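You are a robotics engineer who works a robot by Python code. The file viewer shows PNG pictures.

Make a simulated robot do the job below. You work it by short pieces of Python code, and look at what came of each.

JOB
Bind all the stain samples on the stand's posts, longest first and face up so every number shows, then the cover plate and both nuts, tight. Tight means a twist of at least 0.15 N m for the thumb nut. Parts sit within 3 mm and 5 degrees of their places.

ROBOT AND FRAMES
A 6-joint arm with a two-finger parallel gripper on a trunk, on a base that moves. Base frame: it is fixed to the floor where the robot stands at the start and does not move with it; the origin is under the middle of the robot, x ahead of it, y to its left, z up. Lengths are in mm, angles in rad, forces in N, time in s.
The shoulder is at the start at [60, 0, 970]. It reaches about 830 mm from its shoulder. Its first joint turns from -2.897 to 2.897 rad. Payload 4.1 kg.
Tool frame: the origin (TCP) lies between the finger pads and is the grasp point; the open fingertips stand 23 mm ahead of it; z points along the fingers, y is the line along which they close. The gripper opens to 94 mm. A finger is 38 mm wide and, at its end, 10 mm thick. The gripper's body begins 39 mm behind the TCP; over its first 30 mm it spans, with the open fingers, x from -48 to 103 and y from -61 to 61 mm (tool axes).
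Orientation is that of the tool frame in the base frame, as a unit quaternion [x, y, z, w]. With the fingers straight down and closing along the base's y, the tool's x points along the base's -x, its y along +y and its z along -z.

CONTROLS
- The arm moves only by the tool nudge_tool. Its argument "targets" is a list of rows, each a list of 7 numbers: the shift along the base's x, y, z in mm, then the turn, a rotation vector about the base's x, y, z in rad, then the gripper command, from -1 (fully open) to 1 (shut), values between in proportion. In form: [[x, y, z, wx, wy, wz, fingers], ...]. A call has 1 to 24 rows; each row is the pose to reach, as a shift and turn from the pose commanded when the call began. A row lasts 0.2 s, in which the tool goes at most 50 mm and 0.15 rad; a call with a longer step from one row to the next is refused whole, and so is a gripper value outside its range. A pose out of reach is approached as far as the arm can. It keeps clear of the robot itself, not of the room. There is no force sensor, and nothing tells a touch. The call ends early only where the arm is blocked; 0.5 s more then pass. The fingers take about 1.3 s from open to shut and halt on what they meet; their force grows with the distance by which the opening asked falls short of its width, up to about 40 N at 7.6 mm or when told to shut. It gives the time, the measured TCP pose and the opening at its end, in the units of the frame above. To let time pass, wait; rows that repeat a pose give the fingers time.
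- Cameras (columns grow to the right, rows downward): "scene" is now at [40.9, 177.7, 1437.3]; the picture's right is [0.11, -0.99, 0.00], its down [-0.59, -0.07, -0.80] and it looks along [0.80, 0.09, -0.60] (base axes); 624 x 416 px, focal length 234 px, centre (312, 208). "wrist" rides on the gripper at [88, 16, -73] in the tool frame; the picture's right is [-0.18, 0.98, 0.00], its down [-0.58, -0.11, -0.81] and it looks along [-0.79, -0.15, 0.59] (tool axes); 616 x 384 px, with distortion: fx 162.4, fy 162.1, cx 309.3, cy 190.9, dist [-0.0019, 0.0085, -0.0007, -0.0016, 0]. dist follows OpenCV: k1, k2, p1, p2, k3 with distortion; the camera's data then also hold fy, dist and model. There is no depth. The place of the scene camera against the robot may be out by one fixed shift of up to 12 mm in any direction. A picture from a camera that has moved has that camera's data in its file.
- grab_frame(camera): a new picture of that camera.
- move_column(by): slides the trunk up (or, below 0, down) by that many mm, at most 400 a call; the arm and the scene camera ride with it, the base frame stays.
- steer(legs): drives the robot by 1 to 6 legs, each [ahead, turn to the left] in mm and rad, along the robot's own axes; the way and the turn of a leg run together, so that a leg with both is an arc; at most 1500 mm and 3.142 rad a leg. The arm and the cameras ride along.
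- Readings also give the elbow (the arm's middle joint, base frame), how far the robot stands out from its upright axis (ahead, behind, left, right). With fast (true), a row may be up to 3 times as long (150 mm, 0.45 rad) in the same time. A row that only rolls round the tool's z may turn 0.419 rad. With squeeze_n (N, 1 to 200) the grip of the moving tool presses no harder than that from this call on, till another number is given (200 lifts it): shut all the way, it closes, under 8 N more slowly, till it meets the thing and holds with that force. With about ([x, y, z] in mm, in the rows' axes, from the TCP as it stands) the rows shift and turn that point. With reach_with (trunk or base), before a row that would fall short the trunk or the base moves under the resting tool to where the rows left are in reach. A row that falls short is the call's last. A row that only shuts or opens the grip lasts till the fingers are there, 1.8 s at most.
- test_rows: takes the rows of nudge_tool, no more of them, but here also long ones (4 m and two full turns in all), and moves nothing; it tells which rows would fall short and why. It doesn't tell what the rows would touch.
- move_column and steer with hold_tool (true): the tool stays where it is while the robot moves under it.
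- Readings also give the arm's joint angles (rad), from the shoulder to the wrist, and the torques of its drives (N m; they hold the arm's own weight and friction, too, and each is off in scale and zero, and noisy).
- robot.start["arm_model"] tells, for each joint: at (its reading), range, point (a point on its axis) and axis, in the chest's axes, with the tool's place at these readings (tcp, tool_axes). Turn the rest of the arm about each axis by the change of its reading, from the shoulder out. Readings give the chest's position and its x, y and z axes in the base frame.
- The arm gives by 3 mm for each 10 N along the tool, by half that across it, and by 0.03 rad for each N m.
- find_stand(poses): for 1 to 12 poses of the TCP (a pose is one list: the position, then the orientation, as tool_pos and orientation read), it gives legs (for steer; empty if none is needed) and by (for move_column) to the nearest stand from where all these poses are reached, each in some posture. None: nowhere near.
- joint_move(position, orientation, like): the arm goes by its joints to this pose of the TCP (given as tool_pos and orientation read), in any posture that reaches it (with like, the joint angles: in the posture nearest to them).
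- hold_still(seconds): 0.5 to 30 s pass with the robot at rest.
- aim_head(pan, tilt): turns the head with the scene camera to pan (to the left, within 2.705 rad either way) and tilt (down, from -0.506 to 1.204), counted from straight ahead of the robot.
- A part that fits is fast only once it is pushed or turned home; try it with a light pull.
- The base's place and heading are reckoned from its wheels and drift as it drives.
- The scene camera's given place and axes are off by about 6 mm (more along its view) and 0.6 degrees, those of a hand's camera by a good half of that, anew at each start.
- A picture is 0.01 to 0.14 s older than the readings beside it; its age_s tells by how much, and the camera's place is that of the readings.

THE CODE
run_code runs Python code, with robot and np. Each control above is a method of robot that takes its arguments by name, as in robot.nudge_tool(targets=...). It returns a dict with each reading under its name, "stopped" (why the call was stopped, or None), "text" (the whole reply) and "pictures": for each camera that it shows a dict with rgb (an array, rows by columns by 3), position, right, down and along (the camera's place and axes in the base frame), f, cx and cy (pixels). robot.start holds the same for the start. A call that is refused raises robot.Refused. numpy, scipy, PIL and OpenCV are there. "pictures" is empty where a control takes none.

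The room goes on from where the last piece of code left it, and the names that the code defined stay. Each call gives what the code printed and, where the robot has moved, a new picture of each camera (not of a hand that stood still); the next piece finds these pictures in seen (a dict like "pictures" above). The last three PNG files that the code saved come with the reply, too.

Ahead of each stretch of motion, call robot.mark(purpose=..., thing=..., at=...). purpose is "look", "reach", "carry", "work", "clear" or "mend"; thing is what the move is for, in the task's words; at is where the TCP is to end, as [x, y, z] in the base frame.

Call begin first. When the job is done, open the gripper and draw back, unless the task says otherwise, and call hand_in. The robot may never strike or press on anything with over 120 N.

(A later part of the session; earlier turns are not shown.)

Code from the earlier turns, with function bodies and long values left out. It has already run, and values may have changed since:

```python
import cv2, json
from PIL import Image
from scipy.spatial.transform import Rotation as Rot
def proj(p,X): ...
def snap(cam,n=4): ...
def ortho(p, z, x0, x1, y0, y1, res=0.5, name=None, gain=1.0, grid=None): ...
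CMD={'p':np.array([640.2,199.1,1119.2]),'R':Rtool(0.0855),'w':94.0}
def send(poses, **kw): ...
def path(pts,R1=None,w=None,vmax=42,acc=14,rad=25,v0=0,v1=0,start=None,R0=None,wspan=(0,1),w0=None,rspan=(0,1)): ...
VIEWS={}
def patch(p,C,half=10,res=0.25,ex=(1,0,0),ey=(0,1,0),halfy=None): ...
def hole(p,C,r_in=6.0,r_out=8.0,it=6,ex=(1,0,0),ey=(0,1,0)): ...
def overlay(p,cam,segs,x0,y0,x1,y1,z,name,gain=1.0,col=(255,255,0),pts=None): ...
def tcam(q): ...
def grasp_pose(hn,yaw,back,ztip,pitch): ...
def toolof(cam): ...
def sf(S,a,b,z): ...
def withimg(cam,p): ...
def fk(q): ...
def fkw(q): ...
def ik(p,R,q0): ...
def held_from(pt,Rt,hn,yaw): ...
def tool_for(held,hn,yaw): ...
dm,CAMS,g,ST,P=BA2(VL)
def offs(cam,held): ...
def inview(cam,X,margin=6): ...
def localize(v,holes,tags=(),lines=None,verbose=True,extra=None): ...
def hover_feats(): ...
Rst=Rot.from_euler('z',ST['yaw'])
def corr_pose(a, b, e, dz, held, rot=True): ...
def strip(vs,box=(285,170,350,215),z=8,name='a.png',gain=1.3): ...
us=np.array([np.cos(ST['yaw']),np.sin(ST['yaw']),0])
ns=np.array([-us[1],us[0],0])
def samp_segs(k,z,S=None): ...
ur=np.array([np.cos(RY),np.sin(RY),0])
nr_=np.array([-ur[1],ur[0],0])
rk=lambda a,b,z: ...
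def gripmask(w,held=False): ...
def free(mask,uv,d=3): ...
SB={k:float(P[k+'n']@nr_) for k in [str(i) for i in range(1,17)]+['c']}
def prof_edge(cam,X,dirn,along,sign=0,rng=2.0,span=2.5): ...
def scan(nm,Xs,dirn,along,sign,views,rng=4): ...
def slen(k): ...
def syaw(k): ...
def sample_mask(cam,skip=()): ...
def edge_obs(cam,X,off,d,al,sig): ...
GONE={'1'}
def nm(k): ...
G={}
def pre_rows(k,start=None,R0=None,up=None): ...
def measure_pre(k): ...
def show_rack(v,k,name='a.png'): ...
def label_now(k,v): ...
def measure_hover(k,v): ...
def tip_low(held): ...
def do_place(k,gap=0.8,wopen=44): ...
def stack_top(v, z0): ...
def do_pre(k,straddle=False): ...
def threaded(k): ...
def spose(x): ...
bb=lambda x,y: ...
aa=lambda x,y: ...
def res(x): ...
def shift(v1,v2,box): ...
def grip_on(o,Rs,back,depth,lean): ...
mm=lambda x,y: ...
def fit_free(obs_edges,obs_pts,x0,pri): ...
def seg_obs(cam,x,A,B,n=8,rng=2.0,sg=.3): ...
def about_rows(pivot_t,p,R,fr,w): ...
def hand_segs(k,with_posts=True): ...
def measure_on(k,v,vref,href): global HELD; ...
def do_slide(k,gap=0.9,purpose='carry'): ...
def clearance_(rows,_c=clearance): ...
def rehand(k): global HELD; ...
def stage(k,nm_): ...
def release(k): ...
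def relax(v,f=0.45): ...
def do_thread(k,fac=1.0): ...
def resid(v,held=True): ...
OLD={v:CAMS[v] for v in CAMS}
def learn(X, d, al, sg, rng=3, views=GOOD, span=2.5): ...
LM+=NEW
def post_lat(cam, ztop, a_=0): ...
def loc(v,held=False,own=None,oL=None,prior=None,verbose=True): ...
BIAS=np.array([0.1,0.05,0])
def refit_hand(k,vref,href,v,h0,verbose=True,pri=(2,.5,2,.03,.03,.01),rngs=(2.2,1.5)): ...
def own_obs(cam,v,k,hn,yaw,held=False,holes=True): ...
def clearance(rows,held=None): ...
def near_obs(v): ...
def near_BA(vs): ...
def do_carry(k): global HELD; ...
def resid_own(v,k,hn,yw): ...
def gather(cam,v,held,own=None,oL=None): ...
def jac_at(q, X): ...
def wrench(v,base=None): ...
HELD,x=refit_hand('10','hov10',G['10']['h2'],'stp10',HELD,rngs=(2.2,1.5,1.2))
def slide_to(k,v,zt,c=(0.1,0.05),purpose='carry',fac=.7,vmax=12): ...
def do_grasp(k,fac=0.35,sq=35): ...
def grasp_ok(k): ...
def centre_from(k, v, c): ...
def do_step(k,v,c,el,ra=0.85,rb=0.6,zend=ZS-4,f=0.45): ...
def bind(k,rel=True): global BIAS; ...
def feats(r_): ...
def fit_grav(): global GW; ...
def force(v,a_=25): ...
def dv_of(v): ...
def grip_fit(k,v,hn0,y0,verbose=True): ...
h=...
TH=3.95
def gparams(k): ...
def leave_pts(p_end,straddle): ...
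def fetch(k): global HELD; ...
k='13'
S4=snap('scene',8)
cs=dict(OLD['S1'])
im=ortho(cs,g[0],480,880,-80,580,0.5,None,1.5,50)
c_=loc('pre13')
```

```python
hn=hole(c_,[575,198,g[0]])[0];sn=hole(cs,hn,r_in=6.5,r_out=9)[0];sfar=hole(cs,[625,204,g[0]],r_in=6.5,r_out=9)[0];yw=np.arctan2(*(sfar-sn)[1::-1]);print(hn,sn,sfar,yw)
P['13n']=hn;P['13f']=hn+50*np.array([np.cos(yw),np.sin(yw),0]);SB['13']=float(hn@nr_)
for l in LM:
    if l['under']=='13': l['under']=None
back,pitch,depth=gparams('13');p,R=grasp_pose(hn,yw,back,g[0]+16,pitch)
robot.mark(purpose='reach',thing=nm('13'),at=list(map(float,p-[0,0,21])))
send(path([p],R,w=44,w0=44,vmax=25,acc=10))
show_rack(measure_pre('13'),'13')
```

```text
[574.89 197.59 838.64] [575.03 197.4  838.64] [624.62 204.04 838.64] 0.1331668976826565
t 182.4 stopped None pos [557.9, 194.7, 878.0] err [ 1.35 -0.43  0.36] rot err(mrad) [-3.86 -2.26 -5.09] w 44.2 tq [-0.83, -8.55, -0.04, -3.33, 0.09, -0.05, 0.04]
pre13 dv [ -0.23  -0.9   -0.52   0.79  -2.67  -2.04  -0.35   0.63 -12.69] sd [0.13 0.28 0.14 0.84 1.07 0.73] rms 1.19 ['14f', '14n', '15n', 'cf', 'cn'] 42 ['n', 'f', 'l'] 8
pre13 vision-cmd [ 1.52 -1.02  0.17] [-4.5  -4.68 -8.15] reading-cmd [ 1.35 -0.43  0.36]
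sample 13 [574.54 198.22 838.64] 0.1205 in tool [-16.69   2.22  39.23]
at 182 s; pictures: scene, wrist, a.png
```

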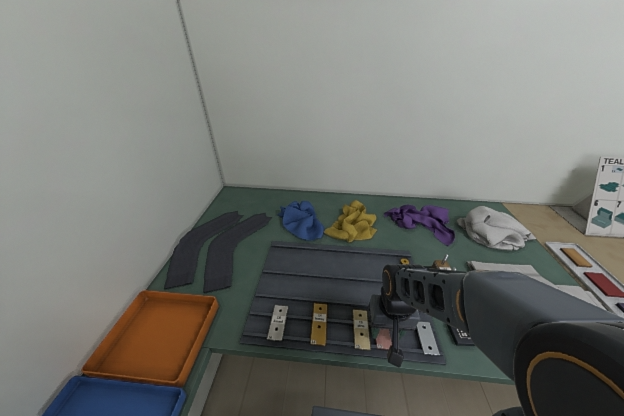

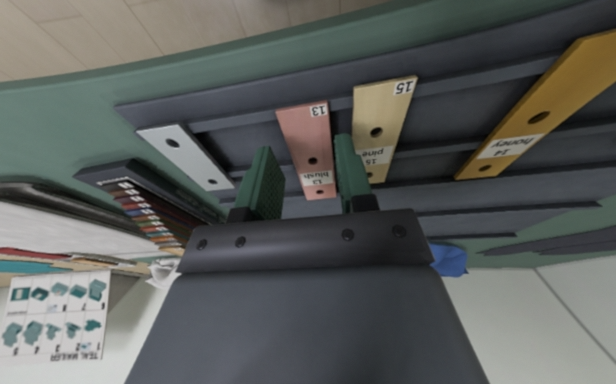

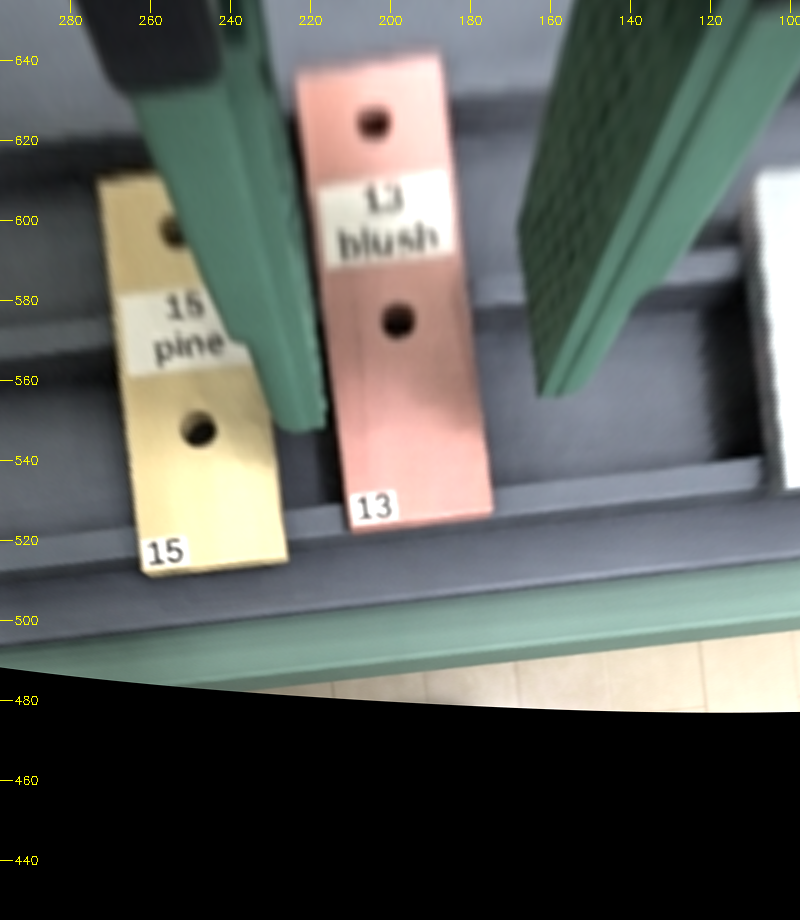

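```python
def stack_tags(v,ks):
    out={}
    for k_ in ks:
        X=sf(ST,-(slen(k_)-4.5),11.7,3.95*k_-.2)
        if not inview(CAMS[v],X,10): continue
        with np.errstate(all='ignore'):
            ee=[prof_edge(CAMS[v],X+ns*s_*5.8,ns,us,-s_,2.5,1.5) for s_ in(-1,)]+[prof_edge(CAMS[v],X-us*3.8+ns*b_,us,ns,1,1.8,.4) for b_ in(-5,)]
        out[k_]=[round(float(e_[0]),2) if e_ else None for e_ in ee]
    return out
k='13';HELD=do_grasp(k,0.5);assert grasp_ok(k)
G[k]['held']=HELD=grip_fit(k,'grip'+k,G[k]['hg'],G[k]['yg'])
a,b,e=do_carry(k)
for v in('hov12','rel12','hov13'): print(v,stack_tags(v,range(6,12)))
```

```text
t 184.4 stopped None pos [555.1, 195.9, 855.7] err [-0.3  -0.6  -0.96] rot err(mrad) [-0.25 -2.22 -0.46] w 35.1 tq [-1.19, -9.24, -0.19, -3.23, 0.01, 0.07, 0.03]
grip13 dv [-1.24 -1.14 -1.85  1.4  -4.49 -2.47  0.17  0.12  2.87] sd [0.11 0.21 0.12 0.63 0.96 0.67] rms 1.07 ['14f', '14n', '15n', 'cf', 'cn'] 37 ['n', 'f', 'l'] 1
grip13 vision-cmd [ 0.45 -0.77 -1.19] [-0.24 -7.18 -3.01] reading-cmd [-0.3  -0.6  -0.96]
in tool [-18.95   0.27  16.92] yaw in tool 0.0018 depth 6.18 shift [0.17 0.12 0.  ]
label [25.58 -0.12] [21.8 32.7]
13 dv [-0.99 -1.72 -1.75  3.21 -2.71 -0.78  0.04 -0.42  4.16] rms 1.02 rails 36 pairs [-3.4 -0.8 -0.1 -2.4 -0.  -2.3  0.9  0.5] 
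   change of near hole [-0.09 -0.16  0.1 ] [-2.01 -1.54  2.47]
clearance [139.2, 103.5, 67.8, 33.8, 15.9, 13.5, 6.8, 3.8]
t 187.2 stopped None pos [723.2, 5.7, 946.8] err [ 2.35  0.48 -0.79] rot err(mrad) [-3.8   1.83  2.55] w 35.1 tq [-0.64, -16.65, 0.0, -4.66, 0.02, -0.06, -0.01]
hov13 dv [ 0.95  0.73 -0.48  0.6   0.6  -3.95] sd [0.23 0.28 0.16 0.94 1.01 0.88] rms 0.74 ['nutf', 'nutn'] 49
hov13 vision-cmd [ 2.28 -0.99 -0.55] [-2.37  2.56  1.02] reading-cmd [ 2.35  0.48 -0.79]
near hole [ 0.65 -0.58 94.21] far hole [ 0.65 -0.38 94.11] rot mrad [-2.04  1.96  4.03]
label [25.15  0.09] [20.8 32. ]
slip [-0.42  0.21]
hov12 {8: [-0.35, -0.23], 9: [0.89, 0.03], 10: [2.75, 0.01], 11: [0.9, -0.76]}
rel12 {7: [-0.65, -0.05], 8: [-0.36, -0.09], 9: [0.91, 0.04], 10: [0.21, 0.06], 11: [1.15, -1.02]}
hov13 {8: [-0.35, -0.1], 9: [0.92, 0.15], 10: [0.19, 0.02], 11: [1.22, -0.74]}
at 187 s; pictures: scene, wrist
```

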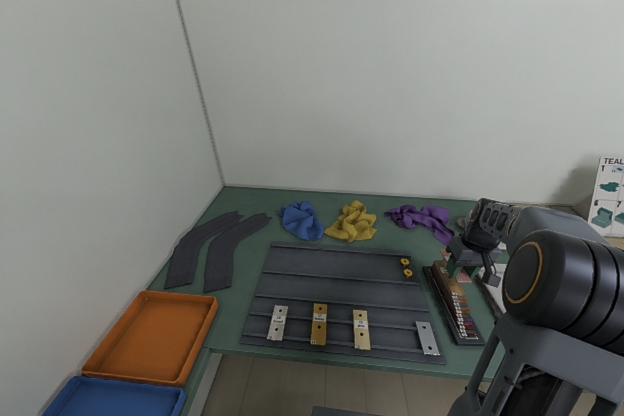

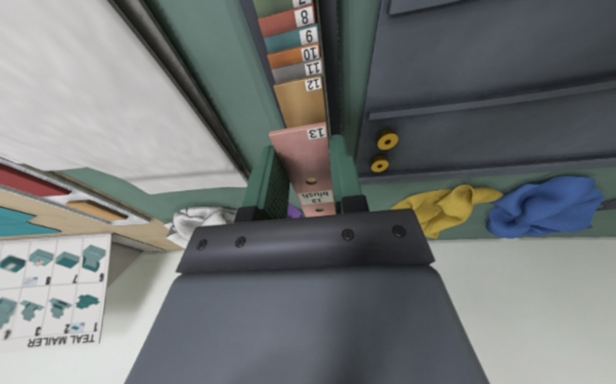

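```python
bind('13')
```

```text
in-hand change [ 0.17  0.29 -0.12  1.43  0.84  6.58] n 23 of 23 rms 1.00
near hole [ 0.81 -0.29 94.1 ] far hole [ 0.81  0.24 93.96] rot mrad [-0.61  2.81 10.6 ]
t 188.7 stopped None pos [721.3, 3.8, 923.8] err [ 1.08 -1.05 -1.3 ] rot err(mrad) [-1.81  2.02  0.56] w 35.1 tq [-1.19, -17.86, -0.09, -4.23, -0.04, -0.07, 0.05]
thr13 dv [ 2.1   0.62 -0.45  0.4   0.41 -1.15] sd [0.19 0.22 0.14 0.76 0.91 0.75] rms 0.60 ['nutf', 'nutn'] 53
thr13 vision-cmd [ 1.7  -1.19 -0.63] [-1.6   3.51  2.03] reading-cmd [ 1.08 -1.05 -1.3 ]
in-hand change [ 0.12  0.01 -0.1  -1.91 -0.91  0.19] n 23 of 23 rms 0.29
near hole [-0.37 -0.58 71.42] far hole [-0.38  0.01 71.29] rot mrad [-1.58  2.69 11.8 ]
load [-0.2  0.3  0.4]
centre [-0.4   0.05] [0. 0.]
t 190.5 stopped None pos [720.6, 3.7, 922.3] err [ 0.15 -1.16  2.95] rot err(mrad) [ 1.26 -9.75  0.54] w 35.1 tq [-1.85, -10.69, -0.41, -2.69, -0.01, -0.08, 0.06]
stp13 dv [ 0.65  0.15 -0.71  0.61  0.17 -1.73] sd [0.18 0.23 0.14 0.79 0.86 0.79] rms 0.57 ['nutf', 'nutn'] 53
stp13 vision-cmd [ 1.18 -1.27  3.82] [-0.02 -7.2   1.97] reading-cmd [ 0.15 -1.16  2.95]
in-hand change [-0.1   0.03  0.08  1.68  1.17  0.42] n 23 of 23 rms 0.16
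near hole [-0.59 -0.57 70.41] far hole [-0.59  0.04 70.76] rot mrad [-0.34 -6.95 12.16]
Traceback (most recent call last):
  File "code85", line 1, in <module>
    bind('13')
    ~~~~^^^^^^
  File "code76", line 37, in bind
    do_step(k,'thr'+k,c,el,zend=max(zt,ZS-4));a,b,e,x=stage(k,'stp');F=force('stp'+k);assert abs(x[4])<.008 and max(a[2],b[2])<ZS-1.8 and F[2]<3.5,'step'
                                                                                             ^^^^^^^^^^^^^^^^^^^^^^^^^^^^^^^^^^^^^^^^^^^^^^^^^^^^^
AssertionError: step
at 191 s; pictures: scene, wrist
```

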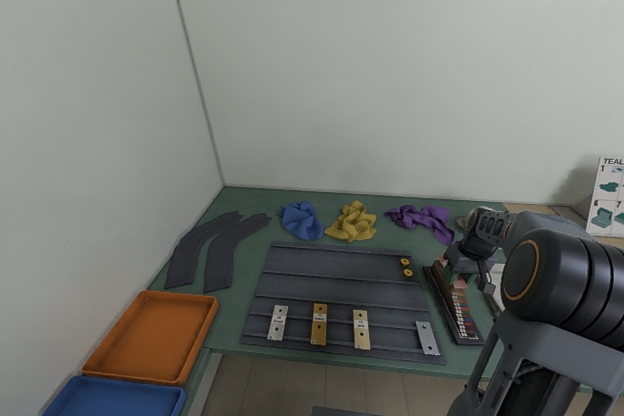

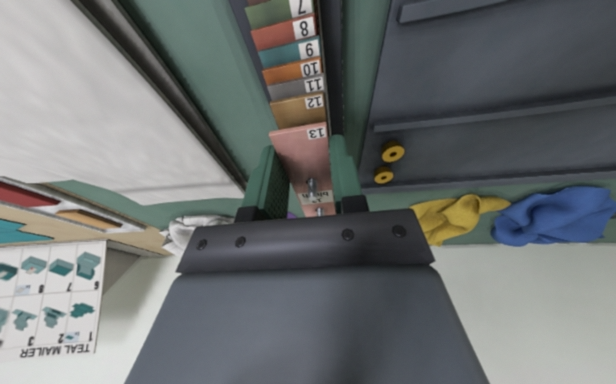

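```python
base=(feats(VIEWS['stp13']['r'])*GW).sum(1);print(wrench('stp13',base))
print('yaw in tool',HELD[1].as_matrix()[:,0],HELD[0])
for k_ in('4','5','6','7','8','9','10','11','12','13'):
    h=G[k_]['h2'];print(k_,'near y %.2f far y %.2f'%(h[0][1],(h[0]+h[1].apply([50,0,0]))[1]))
tc=tcam(dm);ims=[]
for v in('hov13','thr13','stp13'):
    c_=withimg(tc,VIEWS[v]);im,A,B=patch(c_,HELD[0]+HELD[1].apply([18,0,0]),half=52,halfy=22,res=.1,ex=-HELD[1].apply([1,0,0]),ey=-HELD[1].apply([0,1,0]))
    im=np.clip(im*1.2,0,255).astype(np.uint8).copy()
    for a_ in(0,50): cv2.circle(im,(220,int((70-a_)*10)),45,(0,255,0),1)
    im[::6,40]=(0,255,0);im[::6,400]=(0,255,0);ims.append(im)
Image.fromarray(np.hstack(ims)).save('a.png')
```

```text
[(0, [-2.1, 0.2, 10.4], 55.6), (25, [-3.4, 0.4, 10.9], 44.0), (50, [-4.8, 0.5, 11.2], 34.4)]
yaw in tool [-1.    0.01  0.  ] [-19.05   0.44  16.95]
4 near y 0.51 far y 0.78
5 near y 0.41 far y 0.65
6 near y 0.30 far y 0.53
7 near y 0.17 far y 0.36
8 near y 0.28 far y 0.42
9 near y 0.10 far y 0.10
10 near y 0.27 far y 0.22
11 near y 0.17 far y 0.20
12 near y 0.47 far y 0.78
13 near y 0.40 far y 0.94
at 191 s; pictures: a.png
```

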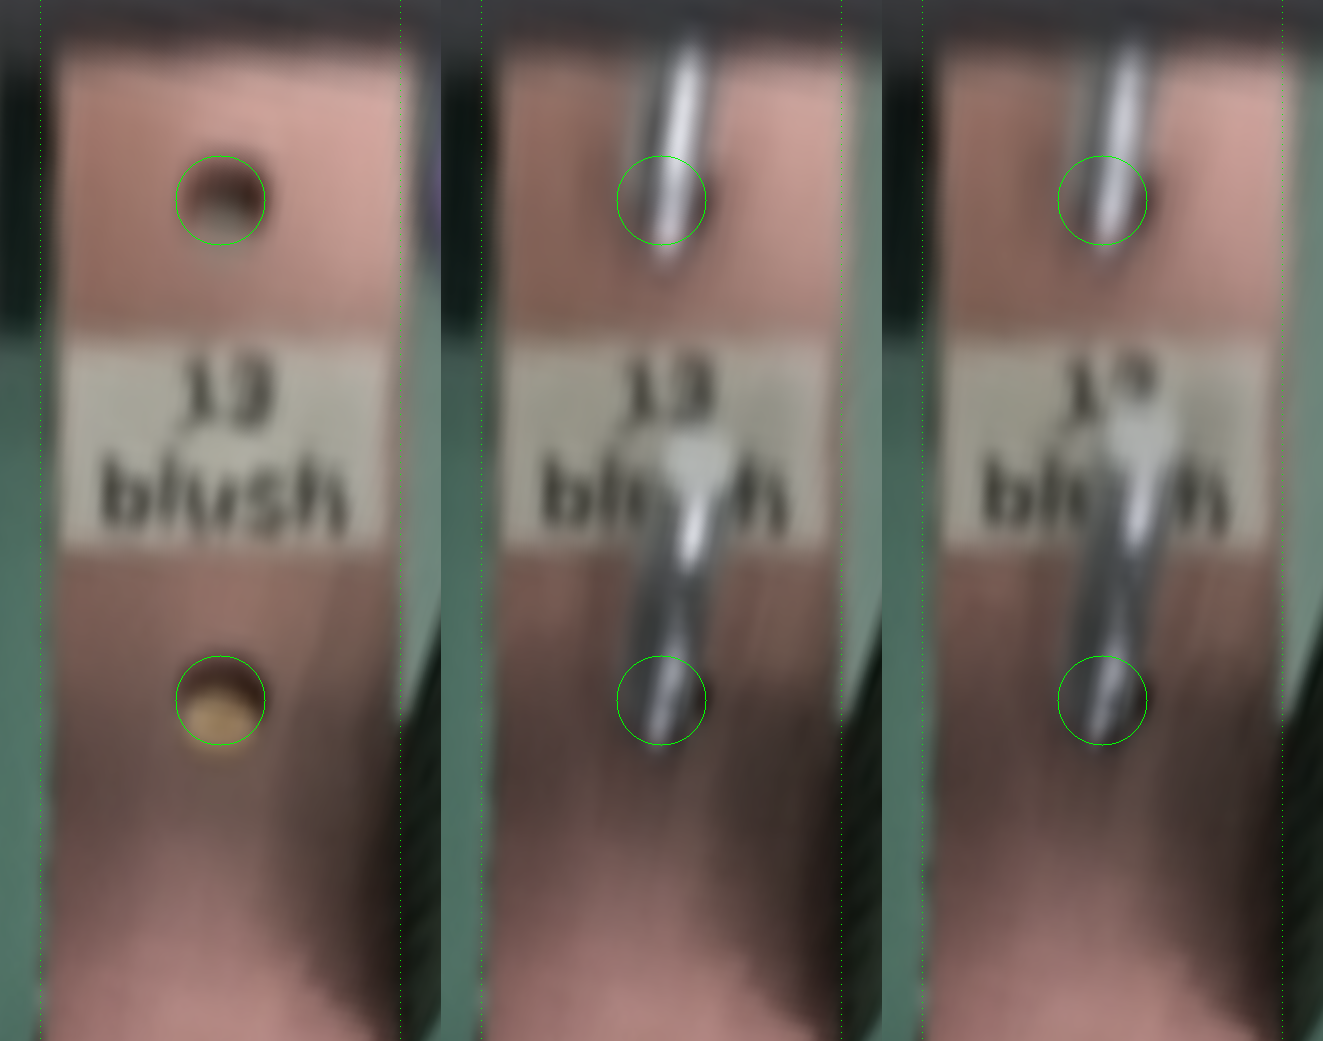

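```python
def square(h,yn=.25,yf=.35):
    o=h[0].copy();f_=o+h[1].apply([50,0,0]);dyaw=((yf-yn)-(f_[1]-o[1]))/50;o[1]=yn
    return o,h[1]*Rot.from_euler('z',dyaw)
G['13']['h2']=square(G['13']['h2']);HELD=square(HELD);offs(CAMS['stp13'],HELD)
p=CMD['p']+Rst.apply([0,0.65,5.6])
robot.mark(purpose='mend',thing=nm('13'),at=list(map(float,p)))
send([(CMD['p']+[0,0,3.5],CMD['R'],0),(p,CMD['R'],0)])
a,b,e,x=measure_on('13','m13a','hov13',G['13']['h2']);print(force('m13a'))
```

```text
near hole [-0.59 -0.76 70.41] far hole [-0.59 -0.63 70.76] rot mrad [-0.3  -6.95  2.7 ]
t 191.4 stopped None pos [720.7, 5.9, 924.0] err [ 0.37  0.4  -0.95] rot err(mrad) [0.   4.18 2.56] w 35.1 tq [-1.67, -18.23, -0.04, -4.44, -0.04, 0.11, 0.05]
m13a dv [ 1.07 -1.21 -0.56 -0.17  0.19 -0.92] sd [0.17 0.21 0.14 0.73 0.86 0.7 ] rms 0.51 ['nutf', 'nutn'] 54
m13a vision-cmd [ 1.13 -0.74 -0.82] [-1.02  3.92  1.92] reading-cmd [ 0.37  0.4  -0.95]
in-hand change [ 0.1   0.   -0.06 -2.27 -1.05  0.03] n 22 of 23 rms 0.20
near hole [-0.63  0.43 71.09] far hole [-0.63  0.57 70.93] rot mrad [-1.54  3.12  2.68]
[ 0.7 -0.4 -0.9]
at 191 s; pictures: scene, wrist
```

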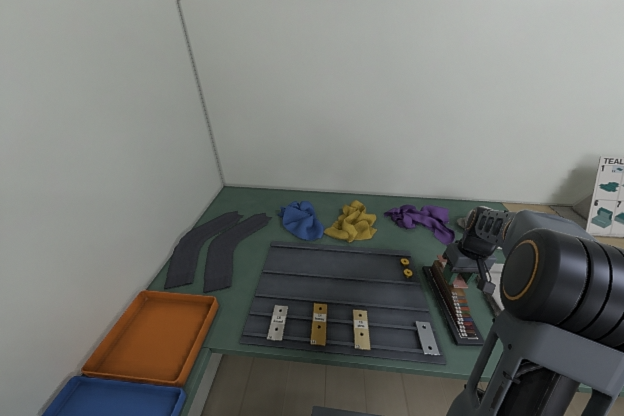

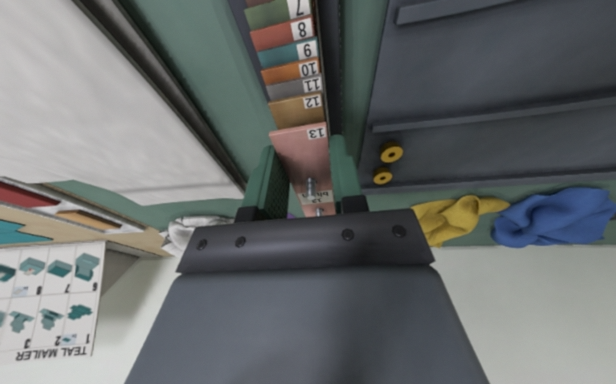

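```python
ZS=70.4
def do_step(k,v,c,el,ra=0.95,rb=0.85,zend=None,f=0.45):
    a,b,e=G[k]['abe'];rx=relax(v,f if not el.any() else 0);a=a-rx;b=b-rx;z=(a[2]+b[2])/2;t=np.r_[c+el,0]
    p,R=corr_pose(a-t,b-t,e,0,HELD,rot=False);zend=ZS-3.6 if zend is None else zend
    seq=([(0,0,z-.3)] if el.any() else [])+[(0,0,ZS-.2)]+[(ra*np.cos(t),rb*np.sin(t),ZS-.7-.22*i) for i,t in enumerate(np.pi+np.arange(7)*2*np.pi/6)]+[(0,0,zend)]
    send([(p+us*x_+ns*y_+[0,0,zz-z],R,0) for x_,y_,zz in seq])
robot.mark(purpose='mend',thing=nm('13'),at=list(map(float,CMD['p']-[0,0,17])))
do_step('13','m13a',np.array([-.5,.1]),np.zeros(2))
a,b,e,x=measure_on('13','m13b','hov13',G['13']['h2']);print(force('m13b'))
```

```text
t 193.4 stopped None pos [721.2, 3.8, 920.0] err [ 0.61 -1.22 -0.46] rot err(mrad) [0.   4.18 2.56] w 35.1 tq [-1.04, -18.16, 0.0, -4.54, -0.01, -0.11, 0.07]
m13b dv [-0.07 -1.11  0.86  0.48 -0.24 -2.4 ] sd [0.18 0.23 0.14 0.79 0.87 0.81] rms 0.57 ['nutf', 'nutn'] 53
m13b vision-cmd [ 1.48 -1.06  0.44] [-1.17  4.46  2.04] reading-cmd [ 0.61 -1.22 -0.46]
in-hand change [-0.11  0.01  0.08  1.4   1.09 -0.4 ] n 23 of 23 rms 0.23
near hole [-0.29 -0.46 67.93] far hole [-0.29 -0.34 67.69] rot mrad [-0.2   4.77  2.4 ]
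[-0.2  0.5 -0.3]
at 193 s; pictures: scene, wrist
```

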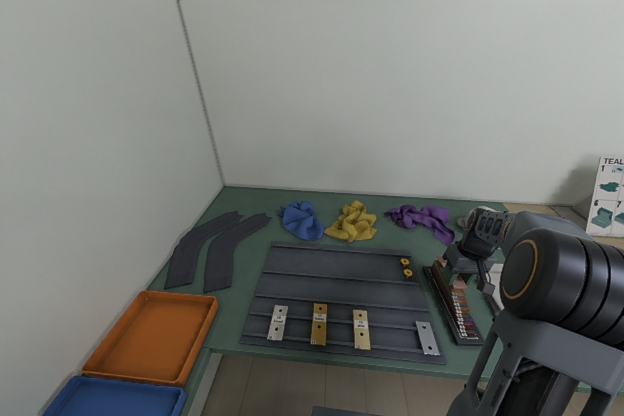

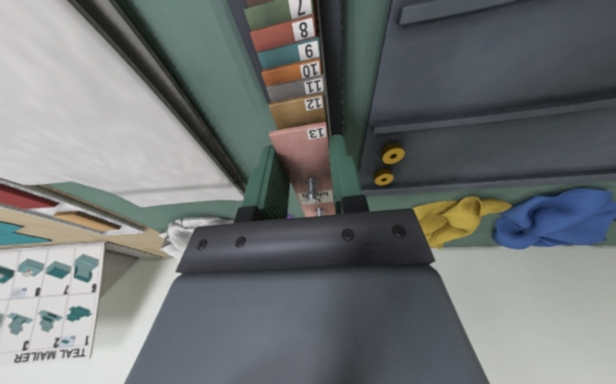

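```python
CEN=np.array([-0.4,0.1])
slide_to('13','m13b',TH*12-.2+tip_low(HELD)+.8,c=CEN,purpose='mend')
a,b,e,x=measure_on('13','low13','hov13',G['13']['h2']);print(force('low13'));assert abs(x[4])<.012 and a[2]<56.5
release('13')
def rehand(k):
    global HELD
    HELD,x=refit_hand(k,'grip'+k,G[k]['held'],'hov'+k,G[k]['held'],pri=(.3,.3,.3,.002,.003,.003));print('lateral in hand',HELD[0][1],(HELD[0]+HELD[1].apply([50,0,0]))[1])
    h=HELD;yn=h[0][1];yf=(h[0]+h[1].apply([50,0,0]))[1];HELD=square(h,.3*yn+.7*.22,.3*yf+.7*.3)
    G[k]['h2']=HELD;G[k]['abe']=offs(CAMS['hov'+k],HELD)
def bind(k,rel=True):
    global BIAS
    BIAS=np.r_[CEN,0]
    rehand(k);a,b,e=G[k]['abe'];assert max(np.abs(a[:2]).max(),np.abs(b[:2]).max())<2.6 and min(a[2],b[2])>91.5
    a,b,e=G[k]['abe'];rx=relax('hov'+k);a=a-rx;b=b-rx;z=(a[2]+b[2])/2;p,R=corr_pose(a-BIAS,b-BIAS,e,0,HELD,rot=[0,0,.6])
    send([(p+[0,0,zz-z],R,0) for zz in(min(z-.6,92.8),89.5,84.5,78.5,74.3,72.3)])
    a,b,e,x=stage(k,'thr');assert abs(x[4])<.008 and a[2]<74.5,'tips'
    c,el=centre_from(k,'thr'+k,CEN);print('centre',c,el)
    n_=int(k);zt=TH*(n_-1)-.2+tip_low(HELD)+.8
    do_step(k,'thr'+k,c,el,zend=max(zt,ZS-3.8));a,b,e,x=stage(k,'stp');F=force('stp'+k);print(F);assert abs(x[4])<.008 and max(a[2],b[2])<ZS-1.3 and F[2]<3.5,'step'
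    if a[2]-zt>1.5:
        c,el=centre_from(k,'stp'+k,c);slide_to(k,'stp'+k,zt,c=c);a,b,e,x=stage(k,'low');print(force('low'+k));assert abs(x[4])<.012,'slide'
    if rel: release(k)
k='14';a,b,e=fetch(k);strip(['grip14','hov14'],(230,100,370,220),5,'b.png')
```

```text
t 194.4 stopped None pos [720.7, 4.8, 907.8] err [ 0.14 -0.44  0.85] rot err(mrad) [0.   4.18 2.56] w 35.1 tq [-0.94, -17.82, -0.09, -4.27, -0.01, -0.04, 0.0]
low13 dv [ 0.32 -1.7  -0.31  0.25  0.23 -0.56] sd [0.16 0.2  0.13 0.69 0.83 0.7 ] rms 0.55 ['nutf', 'nutn'] 52
low13 vision-cmd [ 1.62 -0.53  0.62] [-1.72  2.97  1.76] reading-cmd [ 0.14 -0.44  0.85]
in-hand change [ 0.03  0.03 -0.06  1.33 -0.94  0.61] n 21 of 23 rms 0.56
near hole [ 0.01  0.27 54.55] far hole [ 0.01  0.4  54.43] rot mrad [0.33 2.46 2.73]
[-0.1  0.2  0.3]
t 195.1 stopped None pos [720.7, 4.8, 907.7] err [ 0.14 -0.44  0.75] rot err(mrad) [0.   4.18 2.56] w 44.2 tq [-0.99, -17.84, 0.09, -4.17, -0.02, 0.05, 0.01]
stack top [50.89 51.17] expected 52
clearance [17.3, 17.2, 8.4, 16.7, 48.7, 89.9, 118.0, 153.8, 193.2]
t 198.1 stopped None pos [540.5, 355.5, 880.5] err [0.89 0.68 1.06] rot err(mrad) [ 2.11 -1.89  1.11] w 44.2 tq [-0.66, -12.17, -0.16, -3.41, 0.08, -0.06, -0.02]
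pre14 dv [-0.25 -0.95 -0.7  -2.35 -3.96 -1.8   0.2   0.82 -7.64] sd [0.11 0.25 0.18 0.76 1.07 0.7 ] rms 1.24 ['15f', '15n', '16f', '16n'] 69 ['n', 'f', 'l', 't'] 11
pre14 vision-cmd [-0.14  0.4   0.75] [-0.94 -4.3   1.56] reading-cmd [0.89 0.68 1.06]
sample 14 [543.71 356.15 838.64] 0.1074 in tool [-4.15  0.51 41.56]
t 200.2 stopped None pos [539.5, 355.7, 855.3] err [ 0.33  0.24 -1.07] rot err(mrad) [ 1.53 -2.04 -0.64] w 35.3 tq [-1.19, -12.74, -0.24, -3.59, -0.04, -0.02, 0.01]
grip14 dv [-1.29  0.55 -1.08 -0.37 -2.26 -2.27 -0.   -0.15 -2.63] sd [0.08 0.21 0.14 0.54 0.83 0.7 ] rms 1.16 ['15f', '15n', '16f', '16n'] 55 ['n', 'f', 'l', 't'] 2
grip14 vision-cmd [-0.89 -0.41 -1.07] [ 0.03 -5.31 -1.71] reading-cmd [ 0.33  0.24 -1.07]
in tool [-5.43  0.38 16.67] yaw in tool -0.0001 depth 6.35 shift [-0.   -0.15  0.  ]
label [25.5   0.04] [19.8 32.3]
14 dv [-1.22  0.54 -1.2  -0.51 -2.45 -2.4  -0.07 -0.21  5.91] rms 1.05 rails 55 pairs [-3.7 -0.9 -4.  -3.6  0.6 -0.4  1.   2.1] 
   change of near hole [-0.17 -0.16  0.1 ] [0.16 0.18 6.04]
clearance [137.5, 105.7, 70.2, 28.0, 13.4, 12.3, 6.8, 3.8]
t 203.3 stopped None pos [734.7, 8.3, 947.3] err [ 0.46  0.74 -0.08] rot err(mrad) [-2.24  0.16 -1.81] w 35.3 tq [-1.73, -18.22, -0.08, -4.47, -0.06, -0.04, 0.11]
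hov14 dv [ 0.97 -0.51 -0.29 -0.41  0.19 -0.54] sd [0.22 0.26 0.16 0.92 0.91 0.68] rms 0.52 ['nutf', 'nutn'] 47
hov14 vision-cmd [ 0.72  0.3  -0.15] [-2.89  2.97 -3.52] reading-cmd [ 0.46  0.74 -0.08]
near hole [-0.66  0.88 94.64] far hole [-0.66  0.86 94.52] rot mrad [-2.49  2.46 -0.51]
label [25.44  0.08] [19.9 31.9]
slip [-0.06  0.04]
at 203 s; pictures: scene, wrist, a.png, b.png
```

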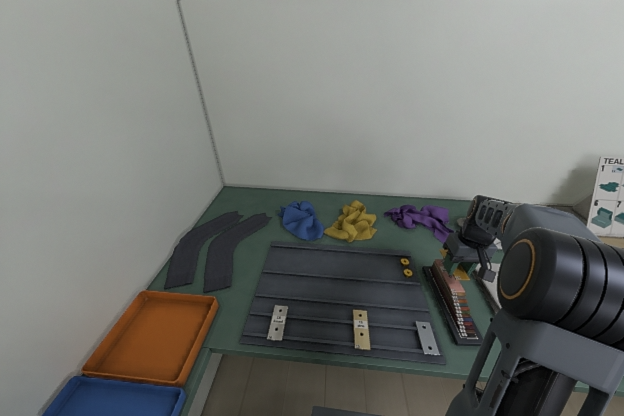

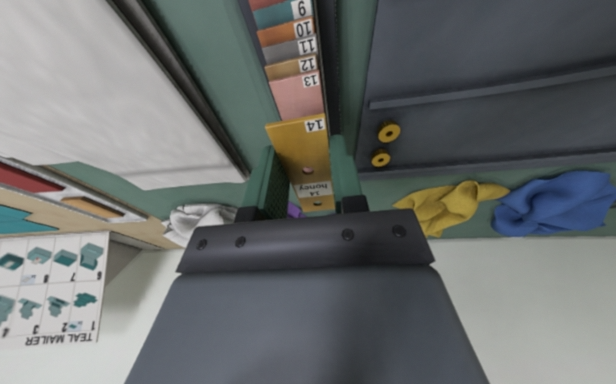

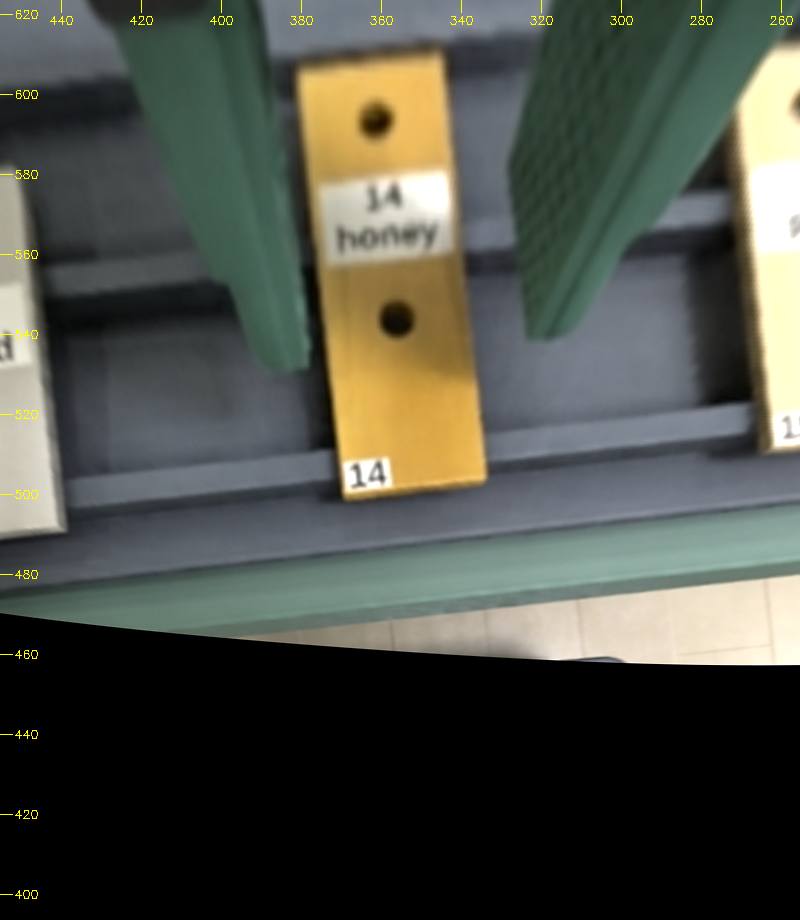

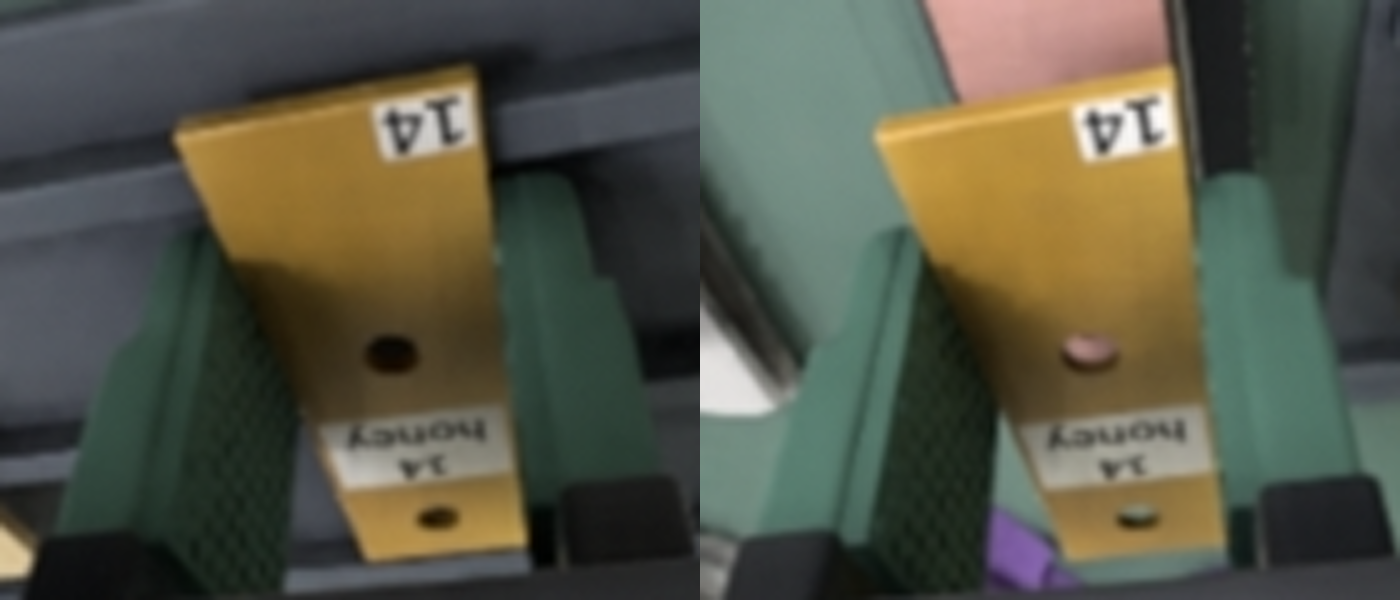

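```python
bind('14')
```

```text
in-hand change [ 0.12  0.06 -0.05  0.19  2.21  1.22] n 27 of 28 rms 1.29
lateral in hand 0.2798510523881574 0.6356425563599228
near hole [-0.54  0.9  94.59] far hole [-0.54  0.74 94.36] rot mrad [-2.3   4.66 -3.16]
t 204.8 stopped None pos [736.1, 7.1, 923.5] err [ 1.7  -0.08 -1.73] rot err(mrad) [-2.24  0.16 -3.71] w 35.3 tq [-1.49, -17.71, -0.08, -4.57, 0.04, 0.01, 0.04]
thr14 dv [ 1.44 -1.04  1.06 -0.05 -0.39 -1.1 ] sd [0.21 0.23 0.15 0.86 0.91 0.79] rms 0.52 ['nutf', 'nutn'] 45
thr14 vision-cmd [ 1.62 -0.67 -0.67] [-3.04  3.18 -5.42] reading-cmd [ 1.7  -0.08 -1.73]
in-hand change [ 0.08 -0.   -0.06 -1.62 -0.94  0.3 ] n 26 of 27 rms 0.22
near hole [ 0.32 -0.62 71.85] far hole [ 0.32 -0.76 71.65] rot mrad [-4.02  3.96 -2.86]
load [-0.2 -0.3  0.4]
centre [-0.33  0.1 ] [0. 0.]
t 206.9 stopped None pos [734.8, 7.9, 919.3] err [ 0.91  0.13 -0.57] rot err(mrad) [-4.23 -0.02 -3.71] w 35.3 tq [-2.88, -17.55, -0.19, -4.35, 0.43, 0.09, 0.05]
stp14 dv [ 0.76 -0.42 -1.36 -0.09  0.88 -1.23] sd [0.22 0.23 0.16 0.85 1.07 0.8 ] rms 0.56 ['nutf', 'nutn'] 45
stp14 vision-cmd [1.17 0.05 0.42] [-4.18  2.7  -5.86] reading-cmd [ 0.91  0.13 -0.57]
in-hand change [-0.12  0.03  0.12  0.94  0.76  0.37] n 27 of 27 rms 1.74
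near hole [-0.49  0.84 67.69] far hole [-0.49  0.7  67.47] rot mrad [-4.29  4.45 -2.93]
[-1.1 -2.6  0.7]
load [-1.1 -2.6  0.7]
t 207.9 stopped None pos [735.9, 8.0, 910.3] err [ 1.72  0.84 -0.39] rot err(mrad) [-2.24  0.16 -3.71] w 35.3 tq [-0.63, -17.72, -0.41, -4.54, -0.01, 0.05, 0.01]
low14 dv [ 0.23 -0.25 -0.12  0.09  0.3  -1.33] sd [0.2  0.22 0.14 0.84 0.87 0.85] rms 0.47 ['nutf', 'nutn'] 44
low14 vision-cmd [ 1.46  0.34 -0.07] [-3.8   2.69 -5.96] reading-cmd [ 1.72  0.84 -0.39]
in-hand change [-0.1   0.02  0.08  1.72  0.39 -0.06] n 25 of 27 rms 1.31
near hole [-0.09  0.45 58.12] far hole [-0.09  0.3  57.88] rot mrad [-2.19  4.76 -3.1 ]
[0.4 0.3 0.2]
t 208.6 stopped None pos [735.9, 7.6, 910.2] err [ 1.72  0.44 -0.49] rot err(mrad) [-0.44  2.33  2.27] w 44.7 tq [-1.16, -18.91, -0.29, -4.18, 0.0, 0.01, 0.07]
stack top [55.15 55.23] expected 56
at 209 s; pictures: scene, wrist
```

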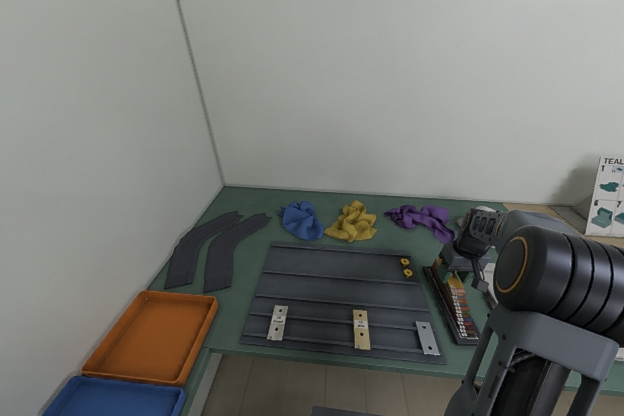

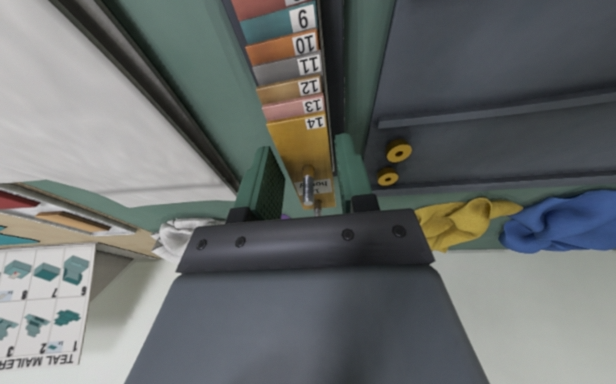

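```python
k='15';a,b,e=fetch(k);bind(k)
```

```text
clearance [17.8, 17.6, 8.9, 14.2, 45.8, 84.0, 109.3, 143.8, 180.8]
t 211.4 stopped None pos [551.4, 247.7, 877.2] err [ 0.02 -0.52 -2.24] rot err(mrad) [ 0.11 -2.    3.1 ] w 44.7 tq [-1.06, -8.98, 0.18, -3.76, 0.05, -0.01, 0.0]
pre15 dv [ 0.93 -0.24 -0.17 -0.26 -5.02 -3.01 -0.08  0.29  5.29] sd [0.12 0.36 0.14 0.63 1.01 0.69] rms 1.15 ['16f', 'cf', 'cn'] 75 ['n', 'f'] 10
pre15 vision-cmd [-1.16 -0.77 -1.5 ] [ 0.78 -6.91  1.65] reading-cmd [ 0.02 -0.52 -2.24]
sample 15 [547.49 248.17 838.64] 0.1104 in tool [ 2.91  1.01 39.28]
t 213.7 stopped None pos [552.3, 248.5, 856.3] err [ 1.13 -0.39 -1.19] rot err(mrad) [0.17 0.53 0.45] w 35.3 tq [-1.16, -10.09, 0.05, -3.17, -0.04, 0.03, 0.0]
grip15 dv [-0.33  0.59 -0.88 -0.85 -0.06  0.22 -0.26  1.04 -3.92] sd [0.13 0.43 0.19 0.54 0.8  0.64] rms 1.27 ['cf', 'cn'] 71 ['n', 'f', 'l', 't'] 2
grip15 vision-cmd [ 0.74  0.52 -1.05] [ 0.51 -1.44 -0.58] reading-cmd [ 1.13 -0.39 -1.19]
in tool [ 4.65  0.3  17.81] yaw in tool -0.0025 depth 5.20 shift [-0.26  1.04  0.  ]
label [25.58 -0.09] [20.  32.4]
15 dv [-0.21  0.46 -1.05 -0.79 -0.38  0.32  0.08 -0.55 10.44] rms 1.78 rails 71 pairs [-7.7 -5.2 -4.2 -7.2  4.8 -5.6  3.   2. ] 
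   change of near hole [-0.11 -0.42  0.14] [-0.02  0.32 10.33]
clearance [128.7, 99.3, 66.6, 25.3, 14.4, 13.4, 6.8, 3.8]
t 216.7 stopped None pos [746.1, 7.5, 945.7] err [ 1.96 -2.15 -2.79] rot err(mrad) [-1.7  -4.87  0.11] w 35.3 tq [-1.18, -18.34, -0.05, -4.82, 0.0, -0.04, 0.02]
hov15 dv [ 0.88  0.42 -0.55  0.07  0.07 -0.73] sd [0.21 0.24 0.17 0.88 0.91 0.72] rms 0.46 ['nutf', 'nutn'] 44
hov15 vision-cmd [ 2.43 -1.79 -1.1 ] [-0.86 -3.4  -0.95] reading-cmd [ 1.96 -2.15 -2.79]
near hole [ 0.76 -1.48 93.68] far hole [ 0.75 -1.38 93.89] rot mrad [-1.64 -4.17  2.06]
label [25.52  0.07] [19.9 31.5]
slip [-0.06  0.15]
in-hand change [ 0.02 -0.08 -0.06  0.5   0.35 -1.35] n 25 of 30 rms 1.21
lateral in hand -0.2062074239414851 0.11679020003827478
near hole [ 0.78 -1.26 93.62] far hole [ 0.78 -1.4  93.82] rot mrad [-1.13 -3.83 -2.7 ]
t 218.2 stopped None pos [744.1, 9.8, 925.1] err [ 0.73 -0.43 -1.57] rot err(mrad) [-1.69 -4.87 -1.51] w 35.3 tq [-1.07, -18.97, -0.25, -4.15, 0.0, -0.02, -0.02]
thr15 dv [ 1.31 -0.46 -0.03 -0.33  0.08 -0.81] sd [0.2  0.24 0.15 0.89 0.89 0.77] rms 0.47 ['nutf', 'nutn'] 43
thr15 vision-cmd [ 1.67 -0.53 -0.55] [-2.58 -1.27 -3.21] reading-cmd [ 0.73 -0.43 -1.57]
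in-hand change [ 0.01  0.08  0.05 -1.46  0.85  1.52] n 23 of 27 rms 0.38
near hole [-0.42  0.89 72.42] far hole [-0.42  0.8  72.45] rot mrad [-3.9  -0.57 -1.82]
load [ 0.1 -0.   0.5]
centre [-0.4  0.1] [0. 0.]
t 220.3 stopped None pos [743.6, 9.7, 920.6] err [-0.23  0.21 -0.08] rot err(mrad) [-1.69 -4.87 -1.51] w 35.3 tq [-1.27, -18.59, -0.11, -4.07, 0.01, 0.07, 0.06]
stp15 dv [ 1.23  0.72 -0.17  0.26  0.27 -1.74] sd [0.21 0.24 0.15 0.89 0.91 0.89] rms 0.55 ['nutf', 'nutn'] 42
stp15 vision-cmd [0.53 0.04 0.14] [-3.33 -4.01 -3.14] reading-cmd [-0.23  0.21 -0.08]
in-hand change [-0.07  0.    0.07  2.3   0.   -0.47] n 24 of 27 rms 1.30
near hole [-1.15  0.82 67.18] far hole [-1.15  0.71 67.33] rot mrad [-2.83 -3.12 -2.22]
[ 0.3 -0.2  0.7]
load [ 0.3 -0.2  0.7]
t 221.1 stopped None pos [746.0, 9.0, 914.7] err [ 1.74 -0.22  0.01] rot err(mrad) [-1.69 -4.87 -1.51] w 35.3 tq [-0.87, -19.03, -0.18, -4.82, -0.05, -0.06, 0.06]
low15 dv [-0.66 -0.28  0.49 -0.65  0.52 -0.66] sd [0.2  0.25 0.15 0.97 0.98 0.78] rms 0.50 ['nutf', 'nutn'] 42
low15 vision-cmd [ 0.93 -0.04  0.28] [-1.29 -1.55 -3.  ] reading-cmd [ 1.74 -0.22  0.01]
in-hand change [  0.26   0.1   -0.03 -14.67  -5.55   3.2 ] n 26 of 27 rms 2.83
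near hole [-0.17  0.48 61.31] far hole [-0.17  0.54 61.64] rot mrad [-15.04  -6.61   1.11]
[ 0.   0.6 -0.6]
t 221.8 stopped None pos [745.9, 8.9, 914.8] err [ 1.64 -0.32  0.11] rot err(mrad) [-1.69 -4.87 -1.51] w 44.4 tq [-1.12, -19.11, -0.31, -4.35, -0.06, 0.02, 0.02]
stack top [58.2  59.06] expected 60
at 222 s; pictures: scene, wrist, a.png
```

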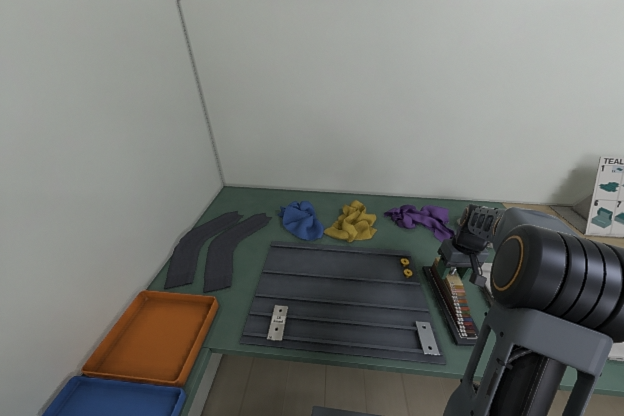

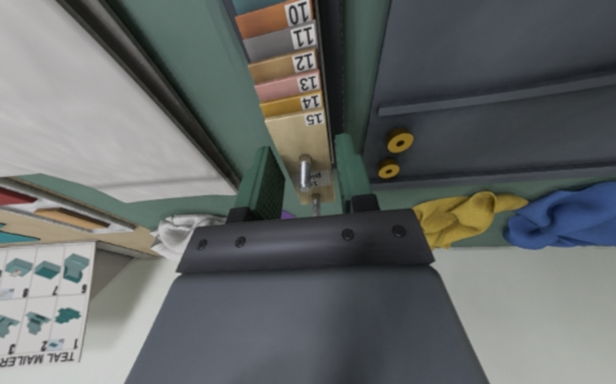

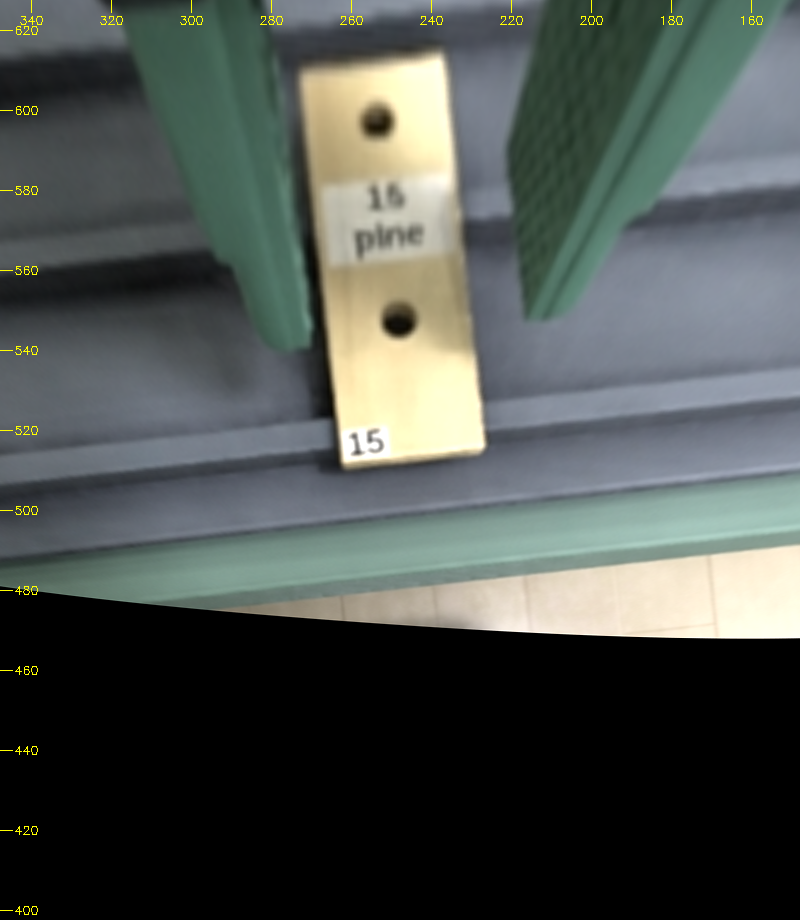

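```python
_own2=own_obs
def own_obs(cam,v,k,hn,yaw,held=False,holes=True):
    pts,L=_own2(cam,v,k,hn,yaw,held,holes)
    if k in('16','c'):
        pts=[p_ for p_ in pts if p_[0] in 'nf'];u=np.array([np.cos(yaw),np.sin(yaw),0]);n=np.array([-u[1],u[0],0]);gm=gripmask(VIEWS[v]['r']['gripper_width'])
        for b_ in(-12,-6,0,6,12):   # far end, a clean silhouette
            X=hn+64*u+b_*n
            if inview(cam,X) and free(gm,proj(cam,X)[0],1):
                e_=prof_edge(cam,X,u,n,-1,2.5,1.5)
                if e_ and e_[1]>.3: o=edge_obs(cam,X,e_[0],u,n,.3);L.append((np.array([64.,b_]),)+o[1:])
    return pts,L
def label_now(k,v): return np.zeros(2)
def fetch(k):
    global HELD
    do_pre(k,True)
    pt,Rt=toolof(CAMS['pre'+k]);assert np.linalg.norm(G[k]['hn']-P[k+'n'])<2.5 and np.abs(pt-CMD['p']).max()<4
    HELD=do_grasp(k,0.5);assert grasp_ok(k)
    resid_own('grip'+k,k,G[k]['hg'],G[k]['yg'])
    G[k]['held']=HELD=square(HELD,.25,.3)
    return do_carry(k)
def show_hand(vs,h,name='b.png',gain=1.0,L=26):
    tc=tcam(dm);ims=[]
    for v in vs:
        im,A,B=patch(withimg(tc,VIEWS[v]),h[0]+h[1].apply([18,0,0]),half=52,halfy=22,res=.1,ex=-h[1].apply([1,0,0]),ey=-h[1].apply([0,1,0]))
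        im=np.clip(im*gain,0,255).astype(np.uint8).copy()
        for a_ in(0,50): cv2.circle(im,(220,int((70-a_)*10)),45,(0,255,0),1)
        im[::6,40]=(0,255,0);im[::6,400]=(0,255,0);im[60,::6]=(0,255,0);im[int((70+L)*10),::6]=(0,255,0);ims.append(im)
    Image.fromarray(np.hstack(ims)).save(name)
k='16';a,b,e=fetch(k);show_hand(['grip16','hov16'],HELD)
```

```text
clearance [17.6, 16.3, 10.4, 15.2, 51.5, 94.7, 128.3, 165.1, 205.3]
t 225.4 stopped None pos [527.8, 464.2, 877.0] err [ 0.12  1.39 -2.44] rot err(mrad) [-2.   -0.11 -0.89] w 44.4 tq [-0.85, -16.04, -0.2, -3.75, 0.12, -0.04, -0.01]
pre16 dv [-0.   -0.24 -0.56  0.2   0.09 -1.86  0.16  0.33 10.67] sd [0.16 0.7  0.25 0.85 0.94 0.74] rms 0.72 [] 57 ['n', 'f'] 15
pre16 vision-cmd [-0.69  1.76 -0.27] [-1.19 -1.39 -1.06] reading-cmd [ 0.12  1.39 -2.44]
sample 16 [515.98 461.9  838.64] 0.111 in tool [11.28 -1.39 40.52]
t 227.8 stopped None pos [528.5, 463.5, 855.9] err [ 1.01  1.24 -0.98] rot err(mrad) [-2.59 -0.81 -1.38] w 35.4 tq [-1.22, -15.59, -0.09, -3.68, -0.02, 0.05, 0.01]
grip16 dv [-0.43 -0.04 -1.34 -0.54  0.06 -0.32  0.07  0.12  3.31] sd [0.16 0.65 0.24 0.68 0.96 0.7 ] rms 0.70 [] 52 ['n', 'f'] 6
grip16 vision-cmd [-0.75  1.14  0.49] [-2.26 -1.8  -1.94] reading-cmd [ 1.01  1.24 -0.98]
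in tool [10.8  -0.17 18.71] yaw in tool 0.0047 depth 4.28 shift [0.07 0.12 0.  ]
grip16 {}
[(653, 159, 0.03), (653, 212, 0.08), (653, 374, -0.06), (598, 158, -0.1), (598, 213, -0.26), (598, 267, -0.18), (598, 321, 0.07), (605, 267, -0.21), (598, 230, -0.07), (598, 250, 0.08), (653, 230, 0.14), (598, 466, -0.36), (605, 466, -0.14), (653, 466, -0.08), (598, 142, 0.05), (598, 283, 0.12), (598, 303, -0.16), (605, 283, -0.04), (598, 176, -0.27), (598, 196, 0.13), (605, 176, 0.47), (653, 176, 0.02), (653, 196, -0.11), (543, 212, -0.2), (543, 267, -0.15), (543, 321, -0.06), (543, 374, 0.09), (543, 428, 0.09), (543, 337, 0.01), (543, 357, -0.12), (543, 230, -0.23), (543, 250, -0.17), (543, 446, 0.22), (543, 466, 0.13), (543, 283, -0.17), (543, 303, -0.04), (543, 176, -0.14), (543, 196, -0.15), (550, 159, 0.16), (550, 212, -0.31), (550, 267, 0.15), (550, 320, 0.29), (550, 337, 0.27), (550, 357, 0.47), (550, 230, 0.04), (550, 250, -0.06), (550, 446, 0.24), (550, 466, 0.31), (550, 283, 0.37), (550, 303, 0.2), (550, 176, 0.24), (550, 196, 0.17)]
{'n': [0.0, -0.11], 'f': [0.03, 0.17]} [([51.0, -18.0], 0.15), ([64.0, -12.0], 0.17), ([64.0, -6.0], -0.0), ([64.0, 0.0], 0.06), ([64.0, 6.0], -0.05), ([64.0, 12.0], -0.1)]
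clearance [145.5, 112.7, 71.6, 30.4, 15.6, 13.9, 6.8, 3.8]
t 231.3 stopped None pos [752.8, 9.5, 949.5] err [ 2.71 -0.92 -0.06] rot err(mrad) [-4.58  3.66 -0.73] w 35.4 tq [-1.58, -19.14, -0.06, -4.88, -0.13, -0.04, 0.1]
hov16 dv [ 0.29 -0.61 -0.74 -0.35  0.47 -1.81] sd [0.23 0.26 0.17 0.95 1.   0.81] rms 0.62 ['nutf', 'nutn'] 44
hov16 vision-cmd [ 1.81 -0.37 -0.28] [-5.04  1.96  0.6 ] reading-cmd [ 2.71 -0.92 -0.06]
near hole [ 0.3  -0.05 94.54] far hole [ 0.3   0.13 94.45] rot mrad [-4.78  1.85  3.6 ]
slip [0. 0.]
at 231 s; pictures: scene, wrist, a.png, b.png
```

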